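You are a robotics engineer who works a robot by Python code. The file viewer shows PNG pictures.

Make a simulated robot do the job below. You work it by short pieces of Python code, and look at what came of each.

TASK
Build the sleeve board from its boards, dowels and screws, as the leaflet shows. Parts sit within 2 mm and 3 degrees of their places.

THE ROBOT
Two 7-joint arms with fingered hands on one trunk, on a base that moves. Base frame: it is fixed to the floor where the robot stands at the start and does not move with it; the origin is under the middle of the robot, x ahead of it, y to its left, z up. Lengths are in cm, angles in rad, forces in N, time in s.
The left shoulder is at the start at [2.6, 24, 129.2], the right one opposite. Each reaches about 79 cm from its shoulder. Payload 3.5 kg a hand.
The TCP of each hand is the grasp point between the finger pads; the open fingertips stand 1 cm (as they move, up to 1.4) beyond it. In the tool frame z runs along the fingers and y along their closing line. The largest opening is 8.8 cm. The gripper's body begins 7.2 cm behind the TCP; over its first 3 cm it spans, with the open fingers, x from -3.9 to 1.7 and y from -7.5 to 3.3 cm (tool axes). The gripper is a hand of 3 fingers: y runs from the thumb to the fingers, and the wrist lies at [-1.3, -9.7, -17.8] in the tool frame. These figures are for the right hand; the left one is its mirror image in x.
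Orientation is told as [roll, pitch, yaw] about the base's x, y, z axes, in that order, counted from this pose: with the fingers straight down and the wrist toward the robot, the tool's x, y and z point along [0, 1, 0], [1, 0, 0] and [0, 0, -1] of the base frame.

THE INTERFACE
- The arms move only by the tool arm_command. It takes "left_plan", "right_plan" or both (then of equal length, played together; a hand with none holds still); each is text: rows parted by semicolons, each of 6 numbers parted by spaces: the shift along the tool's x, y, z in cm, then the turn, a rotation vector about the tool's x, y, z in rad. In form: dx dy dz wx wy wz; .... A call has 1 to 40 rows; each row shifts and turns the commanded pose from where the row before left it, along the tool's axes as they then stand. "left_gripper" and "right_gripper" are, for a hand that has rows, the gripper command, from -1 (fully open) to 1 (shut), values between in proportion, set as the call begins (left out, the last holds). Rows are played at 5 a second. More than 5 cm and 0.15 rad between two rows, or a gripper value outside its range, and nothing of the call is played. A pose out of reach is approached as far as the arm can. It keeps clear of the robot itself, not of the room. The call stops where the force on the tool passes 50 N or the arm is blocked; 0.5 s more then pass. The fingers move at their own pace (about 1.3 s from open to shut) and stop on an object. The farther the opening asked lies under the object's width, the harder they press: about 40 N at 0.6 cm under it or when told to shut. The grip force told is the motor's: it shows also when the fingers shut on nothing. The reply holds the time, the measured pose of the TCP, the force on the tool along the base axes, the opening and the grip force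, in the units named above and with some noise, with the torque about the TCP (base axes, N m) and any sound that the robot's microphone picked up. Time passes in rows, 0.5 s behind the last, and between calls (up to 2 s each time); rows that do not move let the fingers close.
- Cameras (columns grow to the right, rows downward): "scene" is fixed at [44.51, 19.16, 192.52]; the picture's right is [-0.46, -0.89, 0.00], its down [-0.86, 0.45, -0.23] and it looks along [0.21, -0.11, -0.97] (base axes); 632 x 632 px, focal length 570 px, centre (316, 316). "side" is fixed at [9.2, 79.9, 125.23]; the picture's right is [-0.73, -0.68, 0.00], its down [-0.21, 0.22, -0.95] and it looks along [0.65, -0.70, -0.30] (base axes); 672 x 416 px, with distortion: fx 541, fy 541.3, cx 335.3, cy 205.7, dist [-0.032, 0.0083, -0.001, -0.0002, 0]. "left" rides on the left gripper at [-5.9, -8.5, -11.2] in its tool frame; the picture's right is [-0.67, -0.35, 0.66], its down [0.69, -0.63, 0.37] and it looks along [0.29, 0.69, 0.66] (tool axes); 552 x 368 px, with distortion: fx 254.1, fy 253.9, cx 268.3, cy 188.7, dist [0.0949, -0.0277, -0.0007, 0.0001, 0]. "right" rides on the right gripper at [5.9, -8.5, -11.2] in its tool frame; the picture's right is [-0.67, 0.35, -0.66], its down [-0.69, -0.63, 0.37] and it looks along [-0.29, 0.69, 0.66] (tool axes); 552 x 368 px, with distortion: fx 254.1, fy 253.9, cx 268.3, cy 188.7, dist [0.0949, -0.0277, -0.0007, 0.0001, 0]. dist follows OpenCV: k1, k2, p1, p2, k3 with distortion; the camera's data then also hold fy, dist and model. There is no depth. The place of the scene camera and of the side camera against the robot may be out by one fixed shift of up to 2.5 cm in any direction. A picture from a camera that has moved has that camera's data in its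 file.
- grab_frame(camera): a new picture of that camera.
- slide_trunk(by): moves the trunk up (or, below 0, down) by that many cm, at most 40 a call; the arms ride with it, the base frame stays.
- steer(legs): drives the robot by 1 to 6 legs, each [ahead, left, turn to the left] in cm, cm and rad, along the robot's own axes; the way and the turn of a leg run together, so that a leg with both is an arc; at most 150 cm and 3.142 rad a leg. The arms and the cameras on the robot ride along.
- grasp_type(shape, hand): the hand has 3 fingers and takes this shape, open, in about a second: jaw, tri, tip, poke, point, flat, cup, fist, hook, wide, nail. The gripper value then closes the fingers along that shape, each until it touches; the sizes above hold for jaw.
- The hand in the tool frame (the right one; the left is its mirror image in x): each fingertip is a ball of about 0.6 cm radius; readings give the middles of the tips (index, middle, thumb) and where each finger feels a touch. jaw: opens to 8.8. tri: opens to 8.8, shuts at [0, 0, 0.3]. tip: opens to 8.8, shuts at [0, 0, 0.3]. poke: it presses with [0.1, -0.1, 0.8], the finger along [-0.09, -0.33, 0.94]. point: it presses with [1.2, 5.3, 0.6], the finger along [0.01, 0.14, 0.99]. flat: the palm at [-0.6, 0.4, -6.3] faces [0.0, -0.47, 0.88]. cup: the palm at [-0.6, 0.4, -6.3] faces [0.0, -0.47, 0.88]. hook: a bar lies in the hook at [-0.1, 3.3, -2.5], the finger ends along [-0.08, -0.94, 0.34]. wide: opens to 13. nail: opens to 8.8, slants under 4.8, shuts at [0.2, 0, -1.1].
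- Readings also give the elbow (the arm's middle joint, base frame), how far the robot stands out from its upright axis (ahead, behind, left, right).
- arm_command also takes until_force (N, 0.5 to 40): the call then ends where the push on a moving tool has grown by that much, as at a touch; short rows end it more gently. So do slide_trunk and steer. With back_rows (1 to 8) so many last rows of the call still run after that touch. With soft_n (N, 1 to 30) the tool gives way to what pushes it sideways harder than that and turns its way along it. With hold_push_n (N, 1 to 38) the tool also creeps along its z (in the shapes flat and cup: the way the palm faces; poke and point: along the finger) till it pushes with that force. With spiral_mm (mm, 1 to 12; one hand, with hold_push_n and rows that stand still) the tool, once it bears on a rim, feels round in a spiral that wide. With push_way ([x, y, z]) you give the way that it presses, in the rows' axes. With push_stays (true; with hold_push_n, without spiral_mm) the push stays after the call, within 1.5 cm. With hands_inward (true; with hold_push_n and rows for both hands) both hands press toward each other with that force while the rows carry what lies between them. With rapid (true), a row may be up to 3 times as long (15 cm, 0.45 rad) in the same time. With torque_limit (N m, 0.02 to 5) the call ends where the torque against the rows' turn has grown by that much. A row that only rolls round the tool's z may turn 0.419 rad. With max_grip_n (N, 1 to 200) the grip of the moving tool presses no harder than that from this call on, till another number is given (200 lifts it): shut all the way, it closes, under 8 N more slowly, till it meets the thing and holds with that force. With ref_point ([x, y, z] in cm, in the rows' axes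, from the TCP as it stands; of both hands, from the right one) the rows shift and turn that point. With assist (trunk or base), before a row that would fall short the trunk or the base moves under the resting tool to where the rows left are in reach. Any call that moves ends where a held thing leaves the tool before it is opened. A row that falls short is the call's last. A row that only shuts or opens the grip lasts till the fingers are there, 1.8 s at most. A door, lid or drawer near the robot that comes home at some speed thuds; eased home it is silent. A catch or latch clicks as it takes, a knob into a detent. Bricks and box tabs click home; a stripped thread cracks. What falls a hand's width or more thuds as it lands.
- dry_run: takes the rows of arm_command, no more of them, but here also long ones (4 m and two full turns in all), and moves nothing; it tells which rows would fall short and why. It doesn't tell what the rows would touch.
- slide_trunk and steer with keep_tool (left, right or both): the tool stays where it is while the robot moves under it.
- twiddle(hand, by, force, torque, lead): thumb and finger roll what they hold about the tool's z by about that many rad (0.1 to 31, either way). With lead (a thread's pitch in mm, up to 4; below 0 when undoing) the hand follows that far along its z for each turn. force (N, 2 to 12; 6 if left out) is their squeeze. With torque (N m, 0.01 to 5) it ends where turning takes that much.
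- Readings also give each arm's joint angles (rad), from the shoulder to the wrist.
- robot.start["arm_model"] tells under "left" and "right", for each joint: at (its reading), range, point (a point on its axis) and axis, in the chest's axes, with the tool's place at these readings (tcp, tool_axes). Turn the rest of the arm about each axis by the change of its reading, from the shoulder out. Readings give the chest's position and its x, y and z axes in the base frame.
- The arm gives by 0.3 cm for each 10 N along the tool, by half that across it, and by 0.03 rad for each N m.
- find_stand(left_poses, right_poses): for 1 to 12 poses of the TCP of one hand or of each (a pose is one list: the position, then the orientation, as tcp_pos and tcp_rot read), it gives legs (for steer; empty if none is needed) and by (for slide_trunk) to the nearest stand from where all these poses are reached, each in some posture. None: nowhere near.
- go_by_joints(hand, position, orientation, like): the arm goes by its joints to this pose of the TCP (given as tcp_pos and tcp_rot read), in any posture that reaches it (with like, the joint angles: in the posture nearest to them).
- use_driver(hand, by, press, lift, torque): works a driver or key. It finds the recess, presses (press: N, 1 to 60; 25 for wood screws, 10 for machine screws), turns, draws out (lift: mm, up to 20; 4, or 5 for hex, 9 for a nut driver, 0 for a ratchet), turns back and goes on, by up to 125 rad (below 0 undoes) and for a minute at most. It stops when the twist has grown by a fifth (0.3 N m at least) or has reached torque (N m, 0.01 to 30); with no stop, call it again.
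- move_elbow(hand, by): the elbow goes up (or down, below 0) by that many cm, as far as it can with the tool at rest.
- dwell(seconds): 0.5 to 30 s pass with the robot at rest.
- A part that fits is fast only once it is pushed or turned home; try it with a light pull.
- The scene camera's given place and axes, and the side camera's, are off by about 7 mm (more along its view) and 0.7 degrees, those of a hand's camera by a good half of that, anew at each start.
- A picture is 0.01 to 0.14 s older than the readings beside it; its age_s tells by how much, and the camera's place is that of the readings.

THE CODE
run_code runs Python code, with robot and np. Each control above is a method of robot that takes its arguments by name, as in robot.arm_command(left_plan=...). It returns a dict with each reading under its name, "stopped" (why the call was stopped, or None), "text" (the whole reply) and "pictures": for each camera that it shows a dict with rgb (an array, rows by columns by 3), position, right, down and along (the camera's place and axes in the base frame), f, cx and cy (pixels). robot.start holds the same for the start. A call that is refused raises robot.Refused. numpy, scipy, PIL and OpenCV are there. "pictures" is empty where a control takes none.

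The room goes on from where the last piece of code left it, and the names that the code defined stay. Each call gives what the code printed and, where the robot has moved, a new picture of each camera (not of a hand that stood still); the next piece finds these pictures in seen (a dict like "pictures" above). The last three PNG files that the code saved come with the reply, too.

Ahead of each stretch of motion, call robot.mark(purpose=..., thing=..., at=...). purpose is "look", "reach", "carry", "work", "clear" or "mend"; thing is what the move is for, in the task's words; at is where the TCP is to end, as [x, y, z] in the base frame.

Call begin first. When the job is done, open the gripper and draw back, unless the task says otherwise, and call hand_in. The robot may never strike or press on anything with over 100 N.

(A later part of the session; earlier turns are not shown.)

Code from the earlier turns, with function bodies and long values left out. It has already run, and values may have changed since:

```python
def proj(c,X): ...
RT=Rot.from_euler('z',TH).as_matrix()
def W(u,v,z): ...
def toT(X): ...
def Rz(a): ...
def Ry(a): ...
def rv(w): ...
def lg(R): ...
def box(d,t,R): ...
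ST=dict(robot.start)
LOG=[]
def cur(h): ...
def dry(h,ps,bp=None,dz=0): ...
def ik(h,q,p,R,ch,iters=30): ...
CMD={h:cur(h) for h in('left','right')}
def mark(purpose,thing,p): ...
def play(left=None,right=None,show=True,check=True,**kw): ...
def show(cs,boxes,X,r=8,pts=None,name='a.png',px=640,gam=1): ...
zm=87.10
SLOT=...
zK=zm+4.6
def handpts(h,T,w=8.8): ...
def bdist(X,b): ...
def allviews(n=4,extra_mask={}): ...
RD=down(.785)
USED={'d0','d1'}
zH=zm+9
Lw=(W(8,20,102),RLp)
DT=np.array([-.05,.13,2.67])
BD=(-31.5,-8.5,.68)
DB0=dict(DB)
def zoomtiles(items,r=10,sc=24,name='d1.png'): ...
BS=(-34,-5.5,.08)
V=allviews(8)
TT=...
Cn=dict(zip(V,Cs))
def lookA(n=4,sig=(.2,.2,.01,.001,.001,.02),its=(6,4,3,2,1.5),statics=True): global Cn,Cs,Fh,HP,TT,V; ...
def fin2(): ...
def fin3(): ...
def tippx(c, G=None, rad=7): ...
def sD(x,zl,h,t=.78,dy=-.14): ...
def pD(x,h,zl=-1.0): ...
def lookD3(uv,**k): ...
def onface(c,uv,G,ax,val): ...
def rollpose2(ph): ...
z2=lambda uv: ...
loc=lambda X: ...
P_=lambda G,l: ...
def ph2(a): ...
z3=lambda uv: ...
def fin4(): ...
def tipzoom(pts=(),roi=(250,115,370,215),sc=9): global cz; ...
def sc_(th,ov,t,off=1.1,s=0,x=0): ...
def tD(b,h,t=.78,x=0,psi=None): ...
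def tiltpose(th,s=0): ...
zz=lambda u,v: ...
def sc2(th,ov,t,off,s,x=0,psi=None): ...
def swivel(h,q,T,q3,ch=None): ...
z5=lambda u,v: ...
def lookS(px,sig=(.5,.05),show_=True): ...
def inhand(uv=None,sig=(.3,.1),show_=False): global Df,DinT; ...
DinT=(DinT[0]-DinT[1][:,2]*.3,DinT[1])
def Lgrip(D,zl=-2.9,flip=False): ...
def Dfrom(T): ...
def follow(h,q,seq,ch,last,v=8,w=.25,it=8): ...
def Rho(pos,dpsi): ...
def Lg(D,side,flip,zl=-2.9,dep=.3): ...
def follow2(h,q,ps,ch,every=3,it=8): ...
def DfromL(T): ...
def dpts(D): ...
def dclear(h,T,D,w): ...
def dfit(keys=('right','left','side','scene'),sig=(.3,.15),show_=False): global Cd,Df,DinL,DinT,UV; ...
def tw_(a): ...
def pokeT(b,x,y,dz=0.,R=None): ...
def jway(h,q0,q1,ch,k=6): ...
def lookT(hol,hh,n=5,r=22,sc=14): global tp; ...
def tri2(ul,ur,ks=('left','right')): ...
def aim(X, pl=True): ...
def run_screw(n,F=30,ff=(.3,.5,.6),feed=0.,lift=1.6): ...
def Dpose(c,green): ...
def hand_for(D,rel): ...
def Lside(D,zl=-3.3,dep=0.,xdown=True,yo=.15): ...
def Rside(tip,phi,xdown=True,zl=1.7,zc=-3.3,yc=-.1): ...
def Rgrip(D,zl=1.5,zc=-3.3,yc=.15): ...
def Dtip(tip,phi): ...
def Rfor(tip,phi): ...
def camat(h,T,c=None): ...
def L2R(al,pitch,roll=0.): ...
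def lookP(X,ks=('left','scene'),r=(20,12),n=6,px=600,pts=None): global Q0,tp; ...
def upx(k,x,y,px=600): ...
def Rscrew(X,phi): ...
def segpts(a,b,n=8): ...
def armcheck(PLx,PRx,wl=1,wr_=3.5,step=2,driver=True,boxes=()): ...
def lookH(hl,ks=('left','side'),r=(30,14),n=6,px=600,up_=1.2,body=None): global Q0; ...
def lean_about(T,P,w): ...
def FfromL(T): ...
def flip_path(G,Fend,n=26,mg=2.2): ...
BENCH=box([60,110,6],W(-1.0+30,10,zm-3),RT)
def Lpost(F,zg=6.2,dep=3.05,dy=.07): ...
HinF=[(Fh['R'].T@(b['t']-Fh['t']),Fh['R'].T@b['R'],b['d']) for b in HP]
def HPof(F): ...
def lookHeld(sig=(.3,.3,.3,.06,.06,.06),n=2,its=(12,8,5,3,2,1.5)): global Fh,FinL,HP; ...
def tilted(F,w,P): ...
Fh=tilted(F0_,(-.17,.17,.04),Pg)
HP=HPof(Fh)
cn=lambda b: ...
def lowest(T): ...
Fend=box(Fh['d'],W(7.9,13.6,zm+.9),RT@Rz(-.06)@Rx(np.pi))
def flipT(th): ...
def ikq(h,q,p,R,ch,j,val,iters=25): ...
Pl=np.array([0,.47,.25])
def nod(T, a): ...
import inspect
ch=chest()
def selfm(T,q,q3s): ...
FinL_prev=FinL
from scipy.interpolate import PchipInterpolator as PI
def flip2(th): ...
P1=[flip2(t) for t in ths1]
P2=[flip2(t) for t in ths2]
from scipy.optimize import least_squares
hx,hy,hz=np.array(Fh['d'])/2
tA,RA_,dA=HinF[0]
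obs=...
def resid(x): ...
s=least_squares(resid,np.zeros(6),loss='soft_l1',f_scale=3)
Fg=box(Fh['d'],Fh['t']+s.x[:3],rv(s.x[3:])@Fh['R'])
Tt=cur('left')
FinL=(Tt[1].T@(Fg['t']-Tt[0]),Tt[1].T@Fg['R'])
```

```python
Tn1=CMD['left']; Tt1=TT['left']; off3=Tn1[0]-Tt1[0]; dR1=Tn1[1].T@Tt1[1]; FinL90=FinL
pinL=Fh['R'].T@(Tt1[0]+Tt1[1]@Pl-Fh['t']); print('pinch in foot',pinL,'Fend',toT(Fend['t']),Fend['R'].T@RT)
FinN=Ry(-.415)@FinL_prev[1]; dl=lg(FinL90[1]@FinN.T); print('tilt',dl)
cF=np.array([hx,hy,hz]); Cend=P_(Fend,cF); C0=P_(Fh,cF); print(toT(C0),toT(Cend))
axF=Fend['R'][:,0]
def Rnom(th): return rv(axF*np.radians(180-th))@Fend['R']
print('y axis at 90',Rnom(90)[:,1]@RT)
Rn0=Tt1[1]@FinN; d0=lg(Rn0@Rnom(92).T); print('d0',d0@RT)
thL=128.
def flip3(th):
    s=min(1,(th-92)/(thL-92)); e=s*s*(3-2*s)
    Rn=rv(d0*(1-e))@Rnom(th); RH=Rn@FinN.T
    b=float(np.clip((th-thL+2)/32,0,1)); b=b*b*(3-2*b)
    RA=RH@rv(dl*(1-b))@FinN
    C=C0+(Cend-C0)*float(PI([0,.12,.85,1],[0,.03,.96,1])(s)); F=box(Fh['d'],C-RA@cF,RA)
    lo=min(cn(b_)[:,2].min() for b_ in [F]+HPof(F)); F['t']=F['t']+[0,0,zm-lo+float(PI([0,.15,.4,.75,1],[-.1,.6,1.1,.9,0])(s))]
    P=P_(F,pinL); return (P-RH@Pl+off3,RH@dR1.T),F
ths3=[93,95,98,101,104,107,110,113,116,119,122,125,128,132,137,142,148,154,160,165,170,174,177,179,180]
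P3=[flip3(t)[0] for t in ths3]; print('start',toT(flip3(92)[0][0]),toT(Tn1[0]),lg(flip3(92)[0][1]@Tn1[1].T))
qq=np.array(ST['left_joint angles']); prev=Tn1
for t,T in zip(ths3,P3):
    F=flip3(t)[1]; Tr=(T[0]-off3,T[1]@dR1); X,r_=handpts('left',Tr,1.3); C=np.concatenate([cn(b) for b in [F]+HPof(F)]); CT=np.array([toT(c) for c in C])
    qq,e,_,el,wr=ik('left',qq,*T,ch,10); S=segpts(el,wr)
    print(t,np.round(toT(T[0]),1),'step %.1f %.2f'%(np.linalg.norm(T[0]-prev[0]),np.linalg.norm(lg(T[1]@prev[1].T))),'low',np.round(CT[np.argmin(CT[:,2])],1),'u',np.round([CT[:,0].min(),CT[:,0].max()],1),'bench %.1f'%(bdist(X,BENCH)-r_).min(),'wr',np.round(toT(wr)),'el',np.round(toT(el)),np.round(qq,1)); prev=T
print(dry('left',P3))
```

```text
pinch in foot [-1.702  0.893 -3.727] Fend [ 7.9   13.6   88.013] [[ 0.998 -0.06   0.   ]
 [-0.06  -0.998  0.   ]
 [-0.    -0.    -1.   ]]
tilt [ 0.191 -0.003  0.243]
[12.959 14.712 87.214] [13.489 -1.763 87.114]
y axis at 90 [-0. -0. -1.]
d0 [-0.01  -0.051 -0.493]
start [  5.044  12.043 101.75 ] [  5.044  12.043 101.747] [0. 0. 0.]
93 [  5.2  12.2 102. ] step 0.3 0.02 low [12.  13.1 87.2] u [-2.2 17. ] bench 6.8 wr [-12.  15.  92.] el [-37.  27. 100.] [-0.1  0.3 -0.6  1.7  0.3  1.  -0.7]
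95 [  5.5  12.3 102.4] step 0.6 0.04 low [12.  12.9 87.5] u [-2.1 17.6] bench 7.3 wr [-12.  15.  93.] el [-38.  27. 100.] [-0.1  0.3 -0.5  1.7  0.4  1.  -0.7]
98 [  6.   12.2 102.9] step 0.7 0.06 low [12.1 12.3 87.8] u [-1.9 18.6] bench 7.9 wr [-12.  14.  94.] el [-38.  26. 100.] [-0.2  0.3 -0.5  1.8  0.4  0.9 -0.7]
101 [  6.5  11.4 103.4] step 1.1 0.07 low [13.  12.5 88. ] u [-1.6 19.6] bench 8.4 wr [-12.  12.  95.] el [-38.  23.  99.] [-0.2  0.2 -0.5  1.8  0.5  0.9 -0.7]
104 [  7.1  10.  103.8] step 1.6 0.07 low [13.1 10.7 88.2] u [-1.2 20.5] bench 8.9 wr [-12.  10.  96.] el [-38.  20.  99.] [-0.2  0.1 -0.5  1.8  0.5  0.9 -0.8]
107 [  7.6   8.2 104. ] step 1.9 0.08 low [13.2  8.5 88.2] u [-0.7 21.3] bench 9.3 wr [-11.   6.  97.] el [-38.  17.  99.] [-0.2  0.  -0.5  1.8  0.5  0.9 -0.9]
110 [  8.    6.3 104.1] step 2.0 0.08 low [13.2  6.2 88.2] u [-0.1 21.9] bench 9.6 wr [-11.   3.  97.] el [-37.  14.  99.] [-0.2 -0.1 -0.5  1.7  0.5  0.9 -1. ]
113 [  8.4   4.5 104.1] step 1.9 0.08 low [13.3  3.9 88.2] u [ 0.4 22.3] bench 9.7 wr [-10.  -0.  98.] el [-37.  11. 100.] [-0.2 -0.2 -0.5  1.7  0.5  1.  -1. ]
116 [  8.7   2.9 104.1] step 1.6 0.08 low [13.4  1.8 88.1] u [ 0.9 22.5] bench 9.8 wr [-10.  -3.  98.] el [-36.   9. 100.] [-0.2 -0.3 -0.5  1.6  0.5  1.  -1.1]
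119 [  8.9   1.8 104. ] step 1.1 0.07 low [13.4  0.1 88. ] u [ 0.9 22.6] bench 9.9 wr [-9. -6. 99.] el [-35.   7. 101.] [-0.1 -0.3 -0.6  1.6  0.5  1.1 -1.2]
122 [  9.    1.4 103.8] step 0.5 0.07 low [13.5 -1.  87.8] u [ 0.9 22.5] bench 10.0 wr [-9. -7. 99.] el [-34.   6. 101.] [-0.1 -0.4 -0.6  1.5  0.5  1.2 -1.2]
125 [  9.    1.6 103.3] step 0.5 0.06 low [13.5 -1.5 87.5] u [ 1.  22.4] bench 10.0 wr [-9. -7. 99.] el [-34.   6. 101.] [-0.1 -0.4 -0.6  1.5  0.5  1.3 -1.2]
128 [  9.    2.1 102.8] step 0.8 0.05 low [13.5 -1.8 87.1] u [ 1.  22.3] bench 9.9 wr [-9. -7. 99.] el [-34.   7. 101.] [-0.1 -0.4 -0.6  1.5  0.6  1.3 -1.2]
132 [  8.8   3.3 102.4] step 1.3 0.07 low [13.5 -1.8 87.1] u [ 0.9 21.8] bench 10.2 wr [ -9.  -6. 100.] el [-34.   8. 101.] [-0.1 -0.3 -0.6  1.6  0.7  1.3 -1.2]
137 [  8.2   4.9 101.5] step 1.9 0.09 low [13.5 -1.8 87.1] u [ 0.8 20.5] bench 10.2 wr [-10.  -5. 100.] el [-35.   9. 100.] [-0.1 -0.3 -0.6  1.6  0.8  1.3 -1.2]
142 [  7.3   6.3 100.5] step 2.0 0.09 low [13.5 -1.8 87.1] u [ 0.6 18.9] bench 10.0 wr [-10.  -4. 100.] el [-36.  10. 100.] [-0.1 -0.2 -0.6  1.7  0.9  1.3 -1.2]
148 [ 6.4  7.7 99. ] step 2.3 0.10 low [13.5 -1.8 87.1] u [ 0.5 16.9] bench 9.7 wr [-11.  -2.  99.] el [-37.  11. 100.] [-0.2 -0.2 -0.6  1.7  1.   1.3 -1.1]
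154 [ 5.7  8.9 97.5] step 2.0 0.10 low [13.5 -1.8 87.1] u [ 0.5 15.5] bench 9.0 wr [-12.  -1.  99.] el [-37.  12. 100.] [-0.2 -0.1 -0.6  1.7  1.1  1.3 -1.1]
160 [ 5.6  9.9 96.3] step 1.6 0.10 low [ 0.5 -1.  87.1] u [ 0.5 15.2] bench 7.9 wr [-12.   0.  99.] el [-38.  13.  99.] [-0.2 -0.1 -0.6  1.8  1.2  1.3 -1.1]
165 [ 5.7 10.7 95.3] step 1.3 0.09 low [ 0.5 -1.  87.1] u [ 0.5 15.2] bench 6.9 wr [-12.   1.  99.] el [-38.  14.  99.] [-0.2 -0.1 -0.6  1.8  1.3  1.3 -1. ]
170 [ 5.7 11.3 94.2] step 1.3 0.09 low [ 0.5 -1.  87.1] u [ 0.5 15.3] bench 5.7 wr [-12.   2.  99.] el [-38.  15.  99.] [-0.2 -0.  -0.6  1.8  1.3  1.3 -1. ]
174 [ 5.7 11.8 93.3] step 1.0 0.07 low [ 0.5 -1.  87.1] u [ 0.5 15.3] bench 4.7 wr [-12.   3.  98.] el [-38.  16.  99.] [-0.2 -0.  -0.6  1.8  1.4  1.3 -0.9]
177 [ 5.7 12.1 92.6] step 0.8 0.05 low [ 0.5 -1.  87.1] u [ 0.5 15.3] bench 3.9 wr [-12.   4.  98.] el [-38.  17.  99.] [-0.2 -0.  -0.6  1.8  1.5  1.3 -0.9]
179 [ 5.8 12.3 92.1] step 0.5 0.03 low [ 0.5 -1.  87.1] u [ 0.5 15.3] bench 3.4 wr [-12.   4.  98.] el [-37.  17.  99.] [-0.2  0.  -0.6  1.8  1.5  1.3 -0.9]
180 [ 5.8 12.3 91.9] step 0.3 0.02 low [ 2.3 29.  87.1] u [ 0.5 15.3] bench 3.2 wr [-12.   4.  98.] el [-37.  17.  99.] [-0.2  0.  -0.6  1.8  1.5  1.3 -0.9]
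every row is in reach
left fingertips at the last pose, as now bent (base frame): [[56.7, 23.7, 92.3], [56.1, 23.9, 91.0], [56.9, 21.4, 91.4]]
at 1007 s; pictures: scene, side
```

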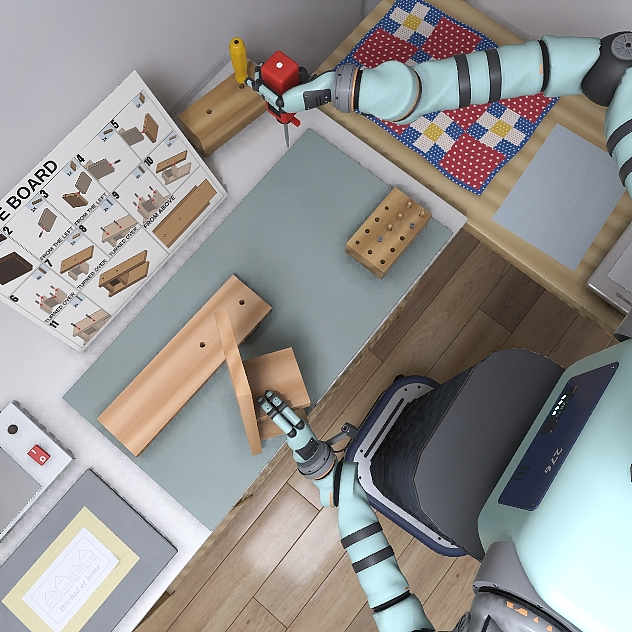

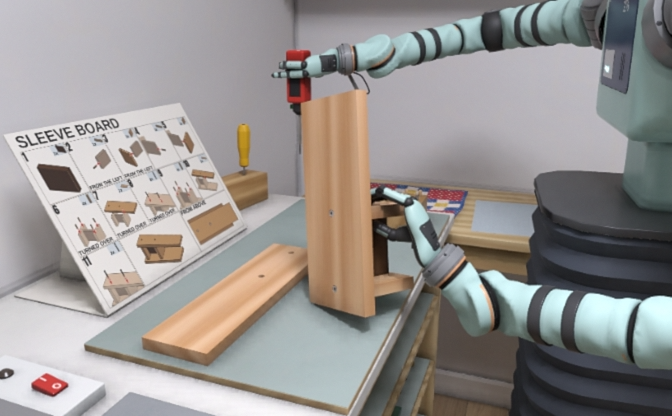

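```python
mark('carry','assembly, turned right side up',P3[-1][0])
r=play(left=P3[:-5]+[flip3(168)[0],flip3(169)[0]],check=False)
print(ST['left_joint angles'],ST['left_fingertips'])
```

```text
L [ 5.775 11.258 94.43 ] dcmd [0.081 0.072 0.021] [0.002 0.003 0.004] F [-0.   0.4 -6.4] M [-0.25  0.06  0.04] w 1.33 40.6
R [ 34.577 -24.817 118.75 ] dcmd [ 0.022 -0.297 -0.169] [0.    0.006 0.001] F [ 0.4  0.4 -3.8] M [-0.01 -0.13 -0.01] w 3.41 40.4
  > left_touch: [[-0.48, 1.56, 0.33], [0.85, 1.55, 0.27], [0.47, -0.16, 0.14]]
  > right_touch: [[0.7, 2.3, -2.04], [-1.0, 2.19, -2.18], [0.08, -1.9, -1.68]]
  > left joints allow a turn about the tool's z of: [3.84, -2.269]
  > stops so far: 1, the hardest at 77 N
[0.14, 0.288, -0.963, 1.82, 1.391, 1.97, -1.124] [[-0.52, 1.83, 0.32], [0.76, 1.94, 0.25], [0.4, -0.48, 0.13]]
at 1013 s; pictures: scene, left, side
```

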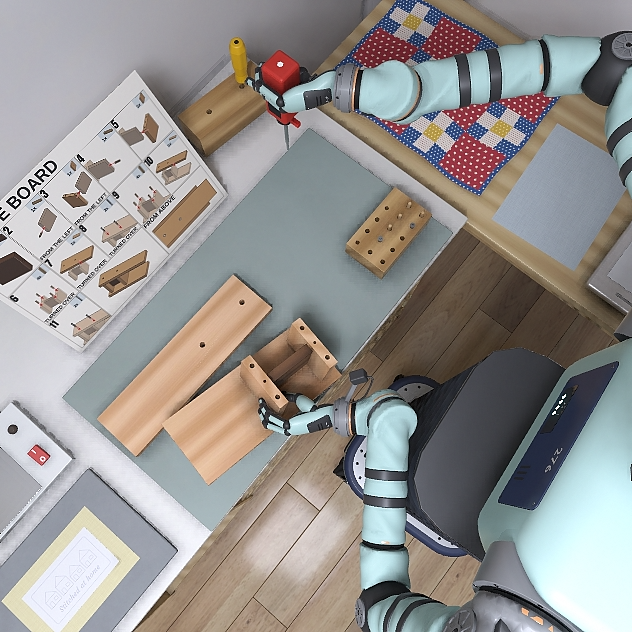

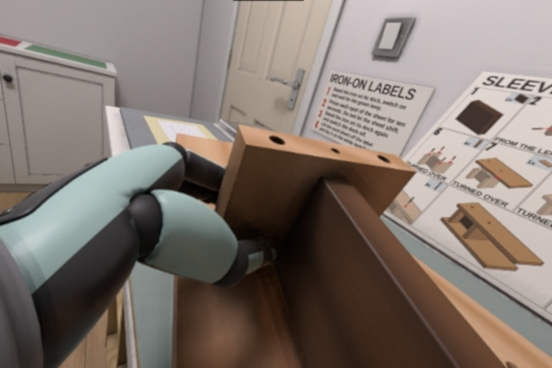

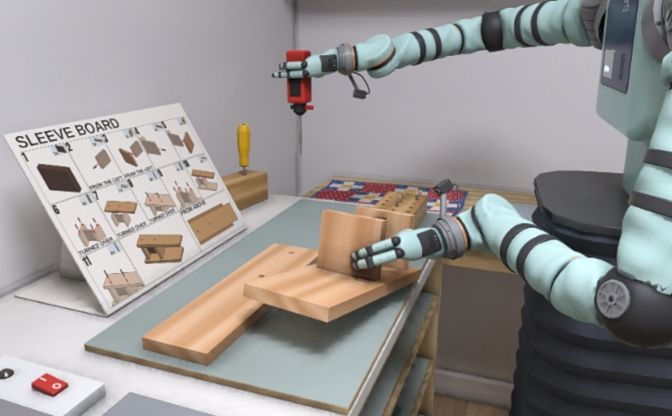

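```python
FinL=(flip3(169)[0][1].T@(flip3(169)[1]['t']-flip3(169)[0][0]),FinN)
obs=[('side',(-hx,-hy,hz),(329,322)),('side',(-hx,-hy,-hz),(329,308)),('side',(hx,-hy,-hz),(244,283)),('scene',(hx,-hy,-hz),(162,422)),('scene',(-hx,-hy,-hz),(208,485)),('left',(-5,tA[1]+.9,-hz-9),(245,143)),('left',(5,tA[1]+.9,-hz-9),(416,173)),('scene',(5,.48+12.6,-hz-9),(299,317))]
Fh=FfromL(cur('left')); V=allviews(1)
s=least_squares(resid,np.zeros(6),loss='soft_l1',f_scale=3); print(s.x,np.round(resid(s.x),1))
Fg=box(Fh['d'],Fh['t']+s.x[:3],rv(s.x[3:])@Fh['R']); Tt=cur('left'); FinL=(Tt[1].T@(Fg['t']-Tt[0]),Tt[1].T@Fg['R'])
lookHeld(sig=(.3,.3,.3,.04,.04,.04),its=(8,5,3,2,1.5))
print('axes',Fh['R'].T@RT,'low',[round(cn(b)[:,2].min()-zm,2) for b in [Fh]+HP],'rel to level',lg(FinL[1]@FinL_prev[1].T))
print(np.array([toT(c) for c in cn(Fh)]))
show([Cn['left'],Cn['side'],Cn['scene']],[Fh]+HP,P_(Fh,(0,0,-2)),r=18,px=520)
```

```text
[-0.198  0.403  0.153  0.018  0.008 -0.149] [-1.5  0.2  0.1 -0.3  0.4  0.4 -0.   1.7  0.6  0.3  0.6  0.3  0.1 -0.5  2.2  0.9]
foot [ 7.989 13.853 91.051] -0.186
  left [ 5.802 11.466 94.445] [0.108 0.28  0.035] [[-0.52, 1.83, 0.32], [0.76, 1.94, 0.25], [0.4, -0.48, 0.13]]
  right [ 34.577 -24.817 118.75 ] [ 0.022 -0.297 -0.169] [[0.48, 2.93, 0.7], [-0.98, 0.26, -0.13], [0.1, -1.22, -0.13]]
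turn in hand [ 0.    -0.008  0.001] tips [[-1.38, 0.1, -4.18], [-2.0, 0.08, -3.06], [-1.72, 2.47, -3.49]]
axes [[ 0.983 -0.185  0.001]
 [-0.181 -0.961 -0.209]
 [ 0.039  0.205 -0.978]] low [np.float64(-0.08), np.float64(4.35), np.float64(3.43), np.float64(2.1)] rel to level [ 0.14  -0.448  0.053]
[[ 4.273 29.287 95.054]
 [ 4.344 29.656 93.295]
 [-1.142  0.451 88.796]
 [-1.071  0.82  87.037]
 [17.05  26.886 95.064]
 [17.121 27.254 93.305]
 [11.635 -1.95  88.807]
 [11.705 -1.582 87.048]]
at 1013 s; pictures: a.png
```

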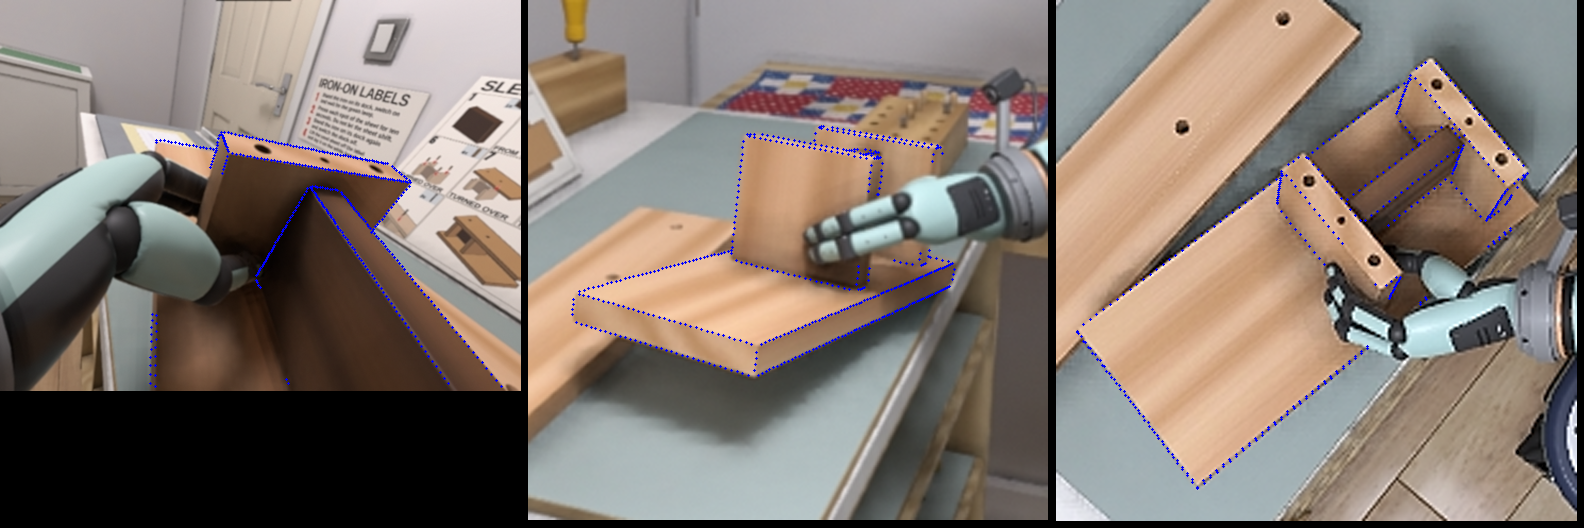

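```python
Tt2=TT['left']; Tn2=CMD['left']; off4=Tn2[0]-Tt2[0]; dR2=Tn2[1].T@Tt2[1]
def handfor(F): R=F['R']@FinL[1].T; return F['t']-R@FinL[0]+off4,R@dR2.T
Fend2=box(Fh['d'],W(8.0,13.6,zm+.9),Rz(.025)@Fend['R']); rollnow=.21
def land(s):
    e=min(1,s/.7); e=e*e*(3-2*e); g=s*s*(3-2*s)
    R0=rv(Fh['R'][:,0]*(-rollnow))@Fh['R']; Rl=rv(lg(Fend2['R']@R0.T)*e)@R0; R=rv(Rl[:,0]*rollnow*(1-g))@Rl
    E0=P_(Fh,(0,hy,hz)); E1=P_(Fend2,(0,hy,hz)); E=E0+(E1-E0)*e+[0,0,.2*np.sin(np.pi*min(1,s/.8))]
    return box(Fh['d'],E-R@np.array([0,hy,hz]),R)
PL=[handfor(land(s)) for s in np.linspace(0,1,11)[1:]]
print([np.round(toT(p[0]),2).tolist() for p in PL]); print(toT(Tn2[0]))
mark('carry','assembly, turned right side up',PL[-1][0])
r=play(left=PL+[PL[-1]]*2)
lookHeld(sig=(.3,.3,.3,.04,.04,.04),its=(10,8,5,3,2,1.5))
print('axes',Fh['R'].T@RT); print(np.array([toT(c) for c in cn(Fh)]))
```

```text
[[5.72, 11.18, 94.42], [5.79, 11.15, 94.31], [5.88, 11.12, 94.08], [5.97, 11.08, 93.77], [6.04, 11.06, 93.38], [6.09, 11.08, 92.96], [6.11, 11.17, 92.53], [6.11, 11.29, 92.16], [6.12, 11.37, 91.95], [6.12, 11.4, 91.87]]
[ 5.694 11.186 94.409]
L [ 6.109 11.301 92.05 ] dcmd [-0.009 -0.099  0.178] [-0.006  0.    -0.004] F [ 0.9 -0.8 -3.5] M [-0.43  0.07  0.01] w 1.34 40.0
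R [ 34.612 -24.81  118.72 ] dcmd [ 0.057 -0.29  -0.199] [0.001 0.007 0.003] F [ 0.2 -0.3 -4.2] M [-0.03 -0.1   0.03] w 3.45 40.2
  > left_touch: [[-0.5, 1.64, 0.28], [0.78, 1.65, 0.24], [0.7, -0.12, -0.07]]
  > right_touch: [[0.84, 2.26, -2.06], [-0.82, 2.23, -2.04], [0.06, -1.96, -1.68]]
  > left joints allow a turn about the tool's z of: [4.014, -2.094]
  > stops so far: 1, the hardest at 77 N
foot [ 7.987 13.334 88.002] -0.187
  left [ 6.074 11.597 92.02 ] [-0.043  0.197  0.148] [[-0.52, 1.83, 0.32], [0.69, 2.06, 0.45], [0.78, -0.3, -0.07]]
  right [ 34.612 -24.81  118.72 ] [ 0.057 -0.29  -0.199] [[0.67, 2.93, 0.66], [-0.88, 0.27, -0.05], [-0.05, -1.21, -0.13]]
turn in hand [0.132 0.006 0.067] tips [[-1.5, 0.14, -4.31], [-1.94, 0.04, -3.16], [-1.86, 2.45, -3.37]]
axes [[ 0.983 -0.186  0.003]
 [-0.186 -0.983 -0.004]
 [ 0.004  0.003 -1.   ]]
[[ 4.38  29.277 88.944]
 [ 4.387 29.283 87.145]
 [-1.186 -0.202 88.821]
 [-1.18  -0.196 87.023]
 [17.155 26.864 88.981]
 [17.161 26.871 87.182]
 [11.588 -2.614 88.859]
 [11.595 -2.608 87.06 ]]
at 1015 s; pictures: scene, left, side, a.png
```

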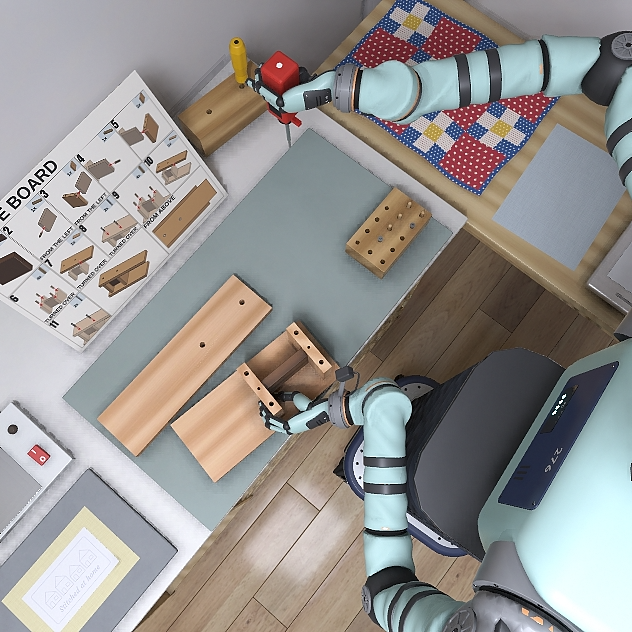

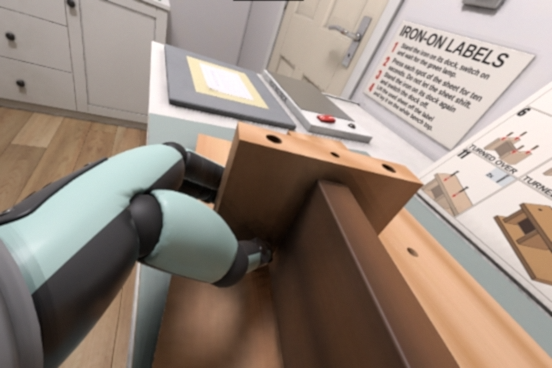

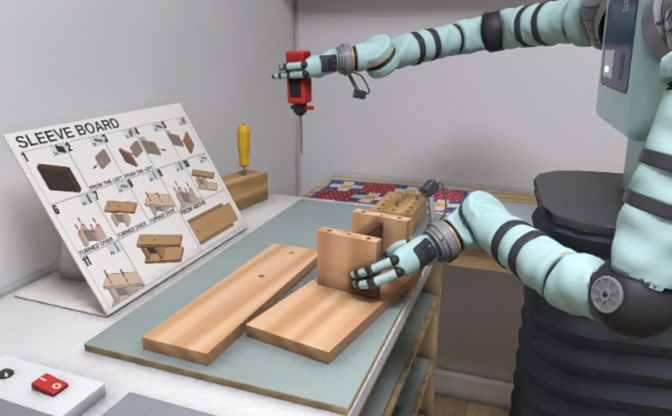

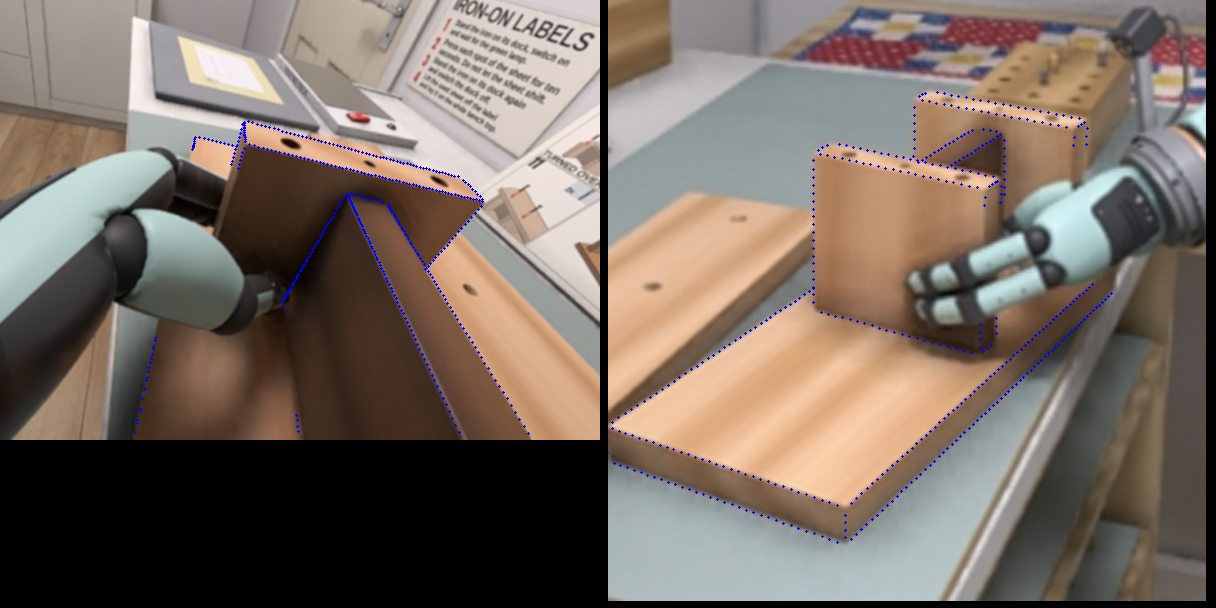

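```python
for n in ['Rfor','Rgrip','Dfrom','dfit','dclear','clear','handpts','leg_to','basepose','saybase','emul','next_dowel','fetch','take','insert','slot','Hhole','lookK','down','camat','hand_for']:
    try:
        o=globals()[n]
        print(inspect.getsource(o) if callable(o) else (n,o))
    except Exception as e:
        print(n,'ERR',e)
print('RD',RD,'BD',BD,'BS',BS); print(DinT); print(toT(DB0['t']),DB0['d'],DB0['R'].T@RT)
```

```text
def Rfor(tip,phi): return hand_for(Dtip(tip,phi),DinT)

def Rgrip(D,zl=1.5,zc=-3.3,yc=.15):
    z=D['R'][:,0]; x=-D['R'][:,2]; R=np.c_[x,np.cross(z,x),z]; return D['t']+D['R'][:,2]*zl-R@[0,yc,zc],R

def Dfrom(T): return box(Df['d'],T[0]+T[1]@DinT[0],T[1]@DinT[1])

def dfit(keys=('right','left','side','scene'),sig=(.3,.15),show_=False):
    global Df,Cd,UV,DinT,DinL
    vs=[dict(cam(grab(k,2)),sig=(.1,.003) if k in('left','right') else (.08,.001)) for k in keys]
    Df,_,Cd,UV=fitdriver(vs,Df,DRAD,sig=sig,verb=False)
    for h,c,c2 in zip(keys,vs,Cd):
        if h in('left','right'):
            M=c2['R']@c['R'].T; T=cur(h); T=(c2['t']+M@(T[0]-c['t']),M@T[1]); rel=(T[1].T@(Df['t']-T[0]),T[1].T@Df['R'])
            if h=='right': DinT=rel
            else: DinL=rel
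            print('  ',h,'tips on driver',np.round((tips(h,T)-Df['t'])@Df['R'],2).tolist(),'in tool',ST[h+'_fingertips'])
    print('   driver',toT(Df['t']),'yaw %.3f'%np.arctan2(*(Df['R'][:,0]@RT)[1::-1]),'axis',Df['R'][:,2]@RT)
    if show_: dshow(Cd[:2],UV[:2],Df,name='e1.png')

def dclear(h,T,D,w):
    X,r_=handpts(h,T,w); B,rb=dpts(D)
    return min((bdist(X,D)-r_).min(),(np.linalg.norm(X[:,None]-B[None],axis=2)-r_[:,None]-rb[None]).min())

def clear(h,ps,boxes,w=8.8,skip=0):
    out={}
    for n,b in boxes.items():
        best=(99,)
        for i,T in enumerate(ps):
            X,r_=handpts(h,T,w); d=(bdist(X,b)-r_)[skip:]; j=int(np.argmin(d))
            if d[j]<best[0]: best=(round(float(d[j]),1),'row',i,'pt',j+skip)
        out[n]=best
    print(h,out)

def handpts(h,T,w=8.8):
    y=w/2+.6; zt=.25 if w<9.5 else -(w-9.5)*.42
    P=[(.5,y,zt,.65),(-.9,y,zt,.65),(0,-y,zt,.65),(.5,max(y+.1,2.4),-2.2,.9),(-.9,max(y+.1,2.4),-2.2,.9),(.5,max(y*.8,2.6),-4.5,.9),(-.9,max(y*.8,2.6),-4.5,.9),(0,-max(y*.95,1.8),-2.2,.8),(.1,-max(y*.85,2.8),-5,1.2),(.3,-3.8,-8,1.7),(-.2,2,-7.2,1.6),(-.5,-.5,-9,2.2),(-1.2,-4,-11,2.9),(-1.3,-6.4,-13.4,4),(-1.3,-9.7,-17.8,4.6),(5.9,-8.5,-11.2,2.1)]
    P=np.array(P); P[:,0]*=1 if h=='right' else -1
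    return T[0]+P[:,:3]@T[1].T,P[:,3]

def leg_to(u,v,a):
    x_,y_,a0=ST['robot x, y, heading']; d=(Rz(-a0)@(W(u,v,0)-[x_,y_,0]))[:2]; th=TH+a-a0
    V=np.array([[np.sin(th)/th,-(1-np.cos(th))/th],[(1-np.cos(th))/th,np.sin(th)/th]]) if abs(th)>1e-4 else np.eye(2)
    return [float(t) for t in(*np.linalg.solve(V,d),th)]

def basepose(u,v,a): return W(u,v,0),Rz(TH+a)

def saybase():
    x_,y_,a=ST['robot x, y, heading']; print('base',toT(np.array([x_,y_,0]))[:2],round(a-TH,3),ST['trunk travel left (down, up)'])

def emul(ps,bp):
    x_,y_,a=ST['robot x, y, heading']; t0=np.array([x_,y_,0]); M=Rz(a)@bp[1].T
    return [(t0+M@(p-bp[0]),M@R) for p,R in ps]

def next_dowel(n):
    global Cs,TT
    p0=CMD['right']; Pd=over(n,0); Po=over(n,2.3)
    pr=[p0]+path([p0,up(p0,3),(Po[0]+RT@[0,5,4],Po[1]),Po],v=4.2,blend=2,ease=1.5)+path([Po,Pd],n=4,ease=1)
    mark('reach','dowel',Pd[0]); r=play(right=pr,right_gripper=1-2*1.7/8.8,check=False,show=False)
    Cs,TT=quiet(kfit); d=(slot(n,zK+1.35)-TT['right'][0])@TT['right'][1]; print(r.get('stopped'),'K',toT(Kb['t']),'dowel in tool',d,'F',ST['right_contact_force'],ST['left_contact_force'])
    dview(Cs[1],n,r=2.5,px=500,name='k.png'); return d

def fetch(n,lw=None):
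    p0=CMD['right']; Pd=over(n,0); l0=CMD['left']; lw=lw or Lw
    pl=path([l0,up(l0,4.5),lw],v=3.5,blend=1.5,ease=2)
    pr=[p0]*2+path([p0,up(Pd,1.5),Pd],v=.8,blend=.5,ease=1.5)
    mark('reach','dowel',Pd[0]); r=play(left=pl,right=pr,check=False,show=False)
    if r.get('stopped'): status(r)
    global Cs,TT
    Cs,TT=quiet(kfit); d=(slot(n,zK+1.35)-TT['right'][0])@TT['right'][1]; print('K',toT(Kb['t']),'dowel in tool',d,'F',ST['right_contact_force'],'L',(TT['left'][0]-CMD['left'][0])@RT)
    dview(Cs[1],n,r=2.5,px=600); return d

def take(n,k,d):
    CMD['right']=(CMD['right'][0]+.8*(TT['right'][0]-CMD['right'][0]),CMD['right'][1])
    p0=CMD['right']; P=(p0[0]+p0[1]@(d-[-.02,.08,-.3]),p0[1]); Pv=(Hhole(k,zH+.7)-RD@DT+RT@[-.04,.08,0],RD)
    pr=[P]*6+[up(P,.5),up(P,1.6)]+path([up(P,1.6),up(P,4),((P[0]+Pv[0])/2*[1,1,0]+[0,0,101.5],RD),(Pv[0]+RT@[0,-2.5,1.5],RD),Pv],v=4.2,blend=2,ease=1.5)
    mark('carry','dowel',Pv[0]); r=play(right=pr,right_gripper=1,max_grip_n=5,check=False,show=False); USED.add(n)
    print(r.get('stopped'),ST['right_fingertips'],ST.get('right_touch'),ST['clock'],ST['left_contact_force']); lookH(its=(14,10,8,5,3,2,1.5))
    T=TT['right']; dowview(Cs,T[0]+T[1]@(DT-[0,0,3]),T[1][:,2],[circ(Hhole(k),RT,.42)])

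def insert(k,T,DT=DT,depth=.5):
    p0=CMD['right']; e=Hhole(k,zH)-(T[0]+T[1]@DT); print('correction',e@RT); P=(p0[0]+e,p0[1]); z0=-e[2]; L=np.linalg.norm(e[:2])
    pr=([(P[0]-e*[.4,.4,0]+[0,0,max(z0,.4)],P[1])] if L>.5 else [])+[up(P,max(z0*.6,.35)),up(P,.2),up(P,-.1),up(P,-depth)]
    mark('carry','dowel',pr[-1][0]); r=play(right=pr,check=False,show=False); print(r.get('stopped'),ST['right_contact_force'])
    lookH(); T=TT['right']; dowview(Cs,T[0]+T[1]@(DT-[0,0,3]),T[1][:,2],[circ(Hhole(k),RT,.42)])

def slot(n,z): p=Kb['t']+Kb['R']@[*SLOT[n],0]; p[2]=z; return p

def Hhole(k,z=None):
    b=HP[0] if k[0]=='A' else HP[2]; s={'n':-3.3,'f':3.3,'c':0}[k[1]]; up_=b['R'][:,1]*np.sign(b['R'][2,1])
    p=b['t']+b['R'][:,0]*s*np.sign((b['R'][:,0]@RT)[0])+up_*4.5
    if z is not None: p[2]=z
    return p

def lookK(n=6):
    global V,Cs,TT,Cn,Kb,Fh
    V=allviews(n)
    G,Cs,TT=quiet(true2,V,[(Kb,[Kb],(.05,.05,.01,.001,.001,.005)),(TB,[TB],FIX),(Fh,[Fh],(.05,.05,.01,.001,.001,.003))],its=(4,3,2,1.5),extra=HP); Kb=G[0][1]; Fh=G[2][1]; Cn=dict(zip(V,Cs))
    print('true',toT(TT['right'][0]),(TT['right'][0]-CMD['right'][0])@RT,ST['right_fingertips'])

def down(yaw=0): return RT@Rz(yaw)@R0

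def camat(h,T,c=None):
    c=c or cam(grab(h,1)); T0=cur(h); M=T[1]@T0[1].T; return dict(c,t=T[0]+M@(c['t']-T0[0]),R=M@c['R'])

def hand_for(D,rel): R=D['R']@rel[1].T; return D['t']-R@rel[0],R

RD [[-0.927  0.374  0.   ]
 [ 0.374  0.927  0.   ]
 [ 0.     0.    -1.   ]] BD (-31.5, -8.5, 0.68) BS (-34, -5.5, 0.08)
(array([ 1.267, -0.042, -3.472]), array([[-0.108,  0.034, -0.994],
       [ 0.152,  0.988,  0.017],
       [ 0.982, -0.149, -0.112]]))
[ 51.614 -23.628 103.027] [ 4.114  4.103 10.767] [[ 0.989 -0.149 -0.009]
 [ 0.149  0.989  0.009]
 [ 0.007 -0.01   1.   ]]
at 1015 s; pictures: none, as the robot has not moved
```

```python
import types
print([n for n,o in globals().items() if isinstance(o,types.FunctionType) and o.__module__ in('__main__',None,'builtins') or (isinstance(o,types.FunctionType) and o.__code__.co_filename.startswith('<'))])
print(type(LOG),len(LOG),type(LOG[-1]))
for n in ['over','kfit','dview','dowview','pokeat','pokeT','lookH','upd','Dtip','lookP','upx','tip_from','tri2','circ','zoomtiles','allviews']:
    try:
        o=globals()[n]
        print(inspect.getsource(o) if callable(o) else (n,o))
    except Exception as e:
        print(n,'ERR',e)
print('DT',DT,'SLOT',SLOT,'USED',USED,'zK',zK,'zH',zH,'Lw',toT(Lw[0]),Lw[1].T@RT,'RD',RD.T@RT)
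```

```text
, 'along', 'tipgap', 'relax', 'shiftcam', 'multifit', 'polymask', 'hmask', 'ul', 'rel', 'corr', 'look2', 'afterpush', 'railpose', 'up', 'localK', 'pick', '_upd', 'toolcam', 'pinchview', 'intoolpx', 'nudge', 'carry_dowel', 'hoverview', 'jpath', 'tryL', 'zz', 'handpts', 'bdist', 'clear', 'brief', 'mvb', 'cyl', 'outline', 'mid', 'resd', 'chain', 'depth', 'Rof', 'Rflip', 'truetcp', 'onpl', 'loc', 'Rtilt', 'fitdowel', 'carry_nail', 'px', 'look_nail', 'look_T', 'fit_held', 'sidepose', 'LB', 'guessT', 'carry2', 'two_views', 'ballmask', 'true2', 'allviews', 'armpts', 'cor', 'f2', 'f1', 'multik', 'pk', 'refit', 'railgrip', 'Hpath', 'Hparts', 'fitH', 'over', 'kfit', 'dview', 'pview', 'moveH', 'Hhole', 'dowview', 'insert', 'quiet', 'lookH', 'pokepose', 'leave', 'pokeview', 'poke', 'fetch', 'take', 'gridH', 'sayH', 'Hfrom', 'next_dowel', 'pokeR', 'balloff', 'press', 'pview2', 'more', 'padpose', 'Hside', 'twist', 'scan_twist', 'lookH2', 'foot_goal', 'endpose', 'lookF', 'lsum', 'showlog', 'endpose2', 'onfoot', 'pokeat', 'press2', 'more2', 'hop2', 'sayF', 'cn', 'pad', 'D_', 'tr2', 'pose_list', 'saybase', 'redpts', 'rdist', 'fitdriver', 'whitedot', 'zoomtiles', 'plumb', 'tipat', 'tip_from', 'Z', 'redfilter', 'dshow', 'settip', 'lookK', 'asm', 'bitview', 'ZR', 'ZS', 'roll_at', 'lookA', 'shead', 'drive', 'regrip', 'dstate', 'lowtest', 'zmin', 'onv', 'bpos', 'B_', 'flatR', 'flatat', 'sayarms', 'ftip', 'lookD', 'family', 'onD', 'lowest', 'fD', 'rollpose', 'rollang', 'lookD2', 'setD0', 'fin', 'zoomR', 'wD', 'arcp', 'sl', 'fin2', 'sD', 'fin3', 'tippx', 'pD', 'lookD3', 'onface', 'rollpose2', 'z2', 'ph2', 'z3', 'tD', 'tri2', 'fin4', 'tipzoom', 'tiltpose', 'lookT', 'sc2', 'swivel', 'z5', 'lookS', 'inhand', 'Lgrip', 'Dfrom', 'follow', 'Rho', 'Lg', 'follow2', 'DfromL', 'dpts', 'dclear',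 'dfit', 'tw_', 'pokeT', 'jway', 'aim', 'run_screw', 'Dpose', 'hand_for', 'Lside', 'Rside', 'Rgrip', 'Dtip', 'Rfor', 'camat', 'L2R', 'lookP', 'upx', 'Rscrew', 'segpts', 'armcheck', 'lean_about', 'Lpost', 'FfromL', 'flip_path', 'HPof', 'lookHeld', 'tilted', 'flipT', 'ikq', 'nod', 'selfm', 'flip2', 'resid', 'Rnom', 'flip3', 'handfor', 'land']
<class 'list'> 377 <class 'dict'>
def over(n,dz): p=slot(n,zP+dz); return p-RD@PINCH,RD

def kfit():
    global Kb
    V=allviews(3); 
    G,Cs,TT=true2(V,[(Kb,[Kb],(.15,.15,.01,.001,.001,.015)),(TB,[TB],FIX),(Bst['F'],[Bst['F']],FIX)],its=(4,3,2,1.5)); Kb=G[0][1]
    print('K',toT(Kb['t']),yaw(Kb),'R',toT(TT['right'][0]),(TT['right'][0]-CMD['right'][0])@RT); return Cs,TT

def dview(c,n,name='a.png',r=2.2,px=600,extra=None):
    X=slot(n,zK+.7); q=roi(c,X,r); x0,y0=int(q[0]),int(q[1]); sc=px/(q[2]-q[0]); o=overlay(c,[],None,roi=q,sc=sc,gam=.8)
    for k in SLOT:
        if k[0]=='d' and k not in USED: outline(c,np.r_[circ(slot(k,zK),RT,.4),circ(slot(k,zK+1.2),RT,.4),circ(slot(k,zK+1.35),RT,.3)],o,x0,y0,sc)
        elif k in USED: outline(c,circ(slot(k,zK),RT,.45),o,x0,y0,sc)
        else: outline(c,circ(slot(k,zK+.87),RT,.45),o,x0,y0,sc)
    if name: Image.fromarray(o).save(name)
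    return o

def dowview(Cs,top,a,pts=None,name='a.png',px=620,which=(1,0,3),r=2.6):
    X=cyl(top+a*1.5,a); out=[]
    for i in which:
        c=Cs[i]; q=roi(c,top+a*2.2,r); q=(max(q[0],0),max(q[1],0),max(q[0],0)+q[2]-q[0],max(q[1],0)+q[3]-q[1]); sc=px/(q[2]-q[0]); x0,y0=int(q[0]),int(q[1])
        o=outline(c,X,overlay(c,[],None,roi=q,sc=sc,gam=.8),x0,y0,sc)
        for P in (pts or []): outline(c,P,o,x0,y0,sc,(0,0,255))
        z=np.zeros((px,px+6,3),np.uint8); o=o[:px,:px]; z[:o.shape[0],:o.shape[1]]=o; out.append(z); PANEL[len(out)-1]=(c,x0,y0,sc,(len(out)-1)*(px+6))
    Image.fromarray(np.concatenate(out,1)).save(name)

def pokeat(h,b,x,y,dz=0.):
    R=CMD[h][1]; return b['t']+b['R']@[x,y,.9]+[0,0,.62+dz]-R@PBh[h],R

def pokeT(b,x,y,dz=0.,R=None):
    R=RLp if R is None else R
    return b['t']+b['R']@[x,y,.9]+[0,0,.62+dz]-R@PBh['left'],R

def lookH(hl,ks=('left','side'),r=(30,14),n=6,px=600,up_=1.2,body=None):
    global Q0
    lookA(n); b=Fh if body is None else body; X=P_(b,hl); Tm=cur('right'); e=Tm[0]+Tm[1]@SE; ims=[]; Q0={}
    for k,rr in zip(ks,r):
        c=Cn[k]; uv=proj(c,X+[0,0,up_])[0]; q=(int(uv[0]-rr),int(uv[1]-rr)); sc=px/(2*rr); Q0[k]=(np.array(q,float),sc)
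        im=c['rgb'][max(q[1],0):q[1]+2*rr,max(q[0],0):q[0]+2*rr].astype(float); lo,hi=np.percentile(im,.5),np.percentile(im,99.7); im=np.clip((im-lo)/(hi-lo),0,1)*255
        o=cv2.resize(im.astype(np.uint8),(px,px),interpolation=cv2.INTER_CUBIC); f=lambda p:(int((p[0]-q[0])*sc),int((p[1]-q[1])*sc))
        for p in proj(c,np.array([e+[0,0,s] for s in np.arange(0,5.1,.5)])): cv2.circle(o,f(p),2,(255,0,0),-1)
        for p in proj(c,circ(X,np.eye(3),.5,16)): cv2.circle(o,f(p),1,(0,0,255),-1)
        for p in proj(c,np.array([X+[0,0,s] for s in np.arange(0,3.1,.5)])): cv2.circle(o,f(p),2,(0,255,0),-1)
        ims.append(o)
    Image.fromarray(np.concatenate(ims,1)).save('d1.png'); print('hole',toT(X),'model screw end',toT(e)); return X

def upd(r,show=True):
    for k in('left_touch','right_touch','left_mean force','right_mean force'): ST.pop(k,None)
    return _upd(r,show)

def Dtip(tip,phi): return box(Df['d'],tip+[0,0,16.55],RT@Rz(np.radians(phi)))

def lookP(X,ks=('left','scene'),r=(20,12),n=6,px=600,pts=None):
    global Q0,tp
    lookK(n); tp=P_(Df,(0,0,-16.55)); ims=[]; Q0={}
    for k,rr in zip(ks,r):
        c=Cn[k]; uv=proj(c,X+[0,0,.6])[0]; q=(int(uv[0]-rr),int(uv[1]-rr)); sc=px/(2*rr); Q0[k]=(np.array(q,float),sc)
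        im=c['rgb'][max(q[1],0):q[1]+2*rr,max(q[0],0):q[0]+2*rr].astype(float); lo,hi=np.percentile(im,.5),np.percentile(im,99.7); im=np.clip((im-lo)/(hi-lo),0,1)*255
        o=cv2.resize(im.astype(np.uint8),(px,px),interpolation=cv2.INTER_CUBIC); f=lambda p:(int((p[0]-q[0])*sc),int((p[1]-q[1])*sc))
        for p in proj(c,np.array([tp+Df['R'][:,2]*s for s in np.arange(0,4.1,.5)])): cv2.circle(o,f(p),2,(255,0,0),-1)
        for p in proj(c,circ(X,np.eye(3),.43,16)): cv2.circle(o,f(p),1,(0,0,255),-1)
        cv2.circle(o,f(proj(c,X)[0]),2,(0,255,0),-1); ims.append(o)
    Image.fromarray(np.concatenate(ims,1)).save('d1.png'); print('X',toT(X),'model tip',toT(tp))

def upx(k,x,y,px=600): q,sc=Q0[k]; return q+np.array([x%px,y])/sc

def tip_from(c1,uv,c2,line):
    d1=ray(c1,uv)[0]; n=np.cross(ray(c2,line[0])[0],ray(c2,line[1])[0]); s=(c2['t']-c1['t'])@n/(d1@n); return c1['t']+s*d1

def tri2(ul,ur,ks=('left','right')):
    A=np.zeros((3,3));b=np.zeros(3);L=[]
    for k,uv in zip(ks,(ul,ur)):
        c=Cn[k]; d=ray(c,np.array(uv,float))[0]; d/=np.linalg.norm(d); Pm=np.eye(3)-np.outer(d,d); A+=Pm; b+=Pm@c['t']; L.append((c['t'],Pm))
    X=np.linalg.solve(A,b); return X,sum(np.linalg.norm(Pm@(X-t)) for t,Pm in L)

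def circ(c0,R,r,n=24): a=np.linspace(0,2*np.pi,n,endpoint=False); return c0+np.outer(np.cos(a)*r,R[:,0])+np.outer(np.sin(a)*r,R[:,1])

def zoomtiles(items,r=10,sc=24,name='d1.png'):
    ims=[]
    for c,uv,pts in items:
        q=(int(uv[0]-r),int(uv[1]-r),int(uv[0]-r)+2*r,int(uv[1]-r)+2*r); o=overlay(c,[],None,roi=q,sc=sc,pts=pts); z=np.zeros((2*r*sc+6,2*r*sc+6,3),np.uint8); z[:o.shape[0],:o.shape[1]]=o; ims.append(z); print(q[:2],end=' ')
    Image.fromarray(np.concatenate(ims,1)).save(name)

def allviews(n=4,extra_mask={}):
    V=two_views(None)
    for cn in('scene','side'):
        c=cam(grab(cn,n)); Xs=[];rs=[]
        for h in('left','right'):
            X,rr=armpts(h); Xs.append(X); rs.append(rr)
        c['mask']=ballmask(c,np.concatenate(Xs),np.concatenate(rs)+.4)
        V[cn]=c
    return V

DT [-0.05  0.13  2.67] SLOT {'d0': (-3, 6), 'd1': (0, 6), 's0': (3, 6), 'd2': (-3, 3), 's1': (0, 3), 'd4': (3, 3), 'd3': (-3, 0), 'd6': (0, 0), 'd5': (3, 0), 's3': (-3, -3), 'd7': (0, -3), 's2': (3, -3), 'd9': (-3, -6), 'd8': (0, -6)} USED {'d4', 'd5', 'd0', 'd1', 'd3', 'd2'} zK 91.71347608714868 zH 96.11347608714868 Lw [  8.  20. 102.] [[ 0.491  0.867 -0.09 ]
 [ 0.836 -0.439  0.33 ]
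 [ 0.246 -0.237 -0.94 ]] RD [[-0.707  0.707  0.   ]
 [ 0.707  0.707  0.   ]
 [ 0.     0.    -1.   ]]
at 1015 s; pictures: none, as the robot has not moved
```

```python
lookA(6); show([Cn['scene']],[Fh]+HP,P_(Fh,(0,0,-2)),r=18,px=700)
ax0=[P_(DB0,(0,0,z)) for z in np.arange(-16.5,-4,1.)]
Xh=P_(DB0,(0,0,-10)); print(toT(Xh))
zoomtiles([(Cn['scene'],proj(Cn['scene'],Xh)[0],np.array(ax0)),(Cn['side'],proj(Cn['side'],Xh)[0],np.array(ax0))],r=45,sc=8)
```

```text
foot [ 7.98  13.33  87.999] -0.186
  left [ 6.236 11.721 91.943] [0.119 0.321 0.071] [[-0.52, 1.83, 0.32], [0.69, 2.06, 0.45], [0.78, -0.3, -0.07]]
  right [ 34.612 -24.81  118.72 ] [ 0.057 -0.29  -0.199] [[0.67, 2.93, 0.66], [-0.88, 0.27, -0.05], [-0.05, -1.21, -0.13]]
[ 51.541 -23.53   93.027]
(163, 65) (175, 136)
at 1015 s; pictures: a.png, d1.png
```

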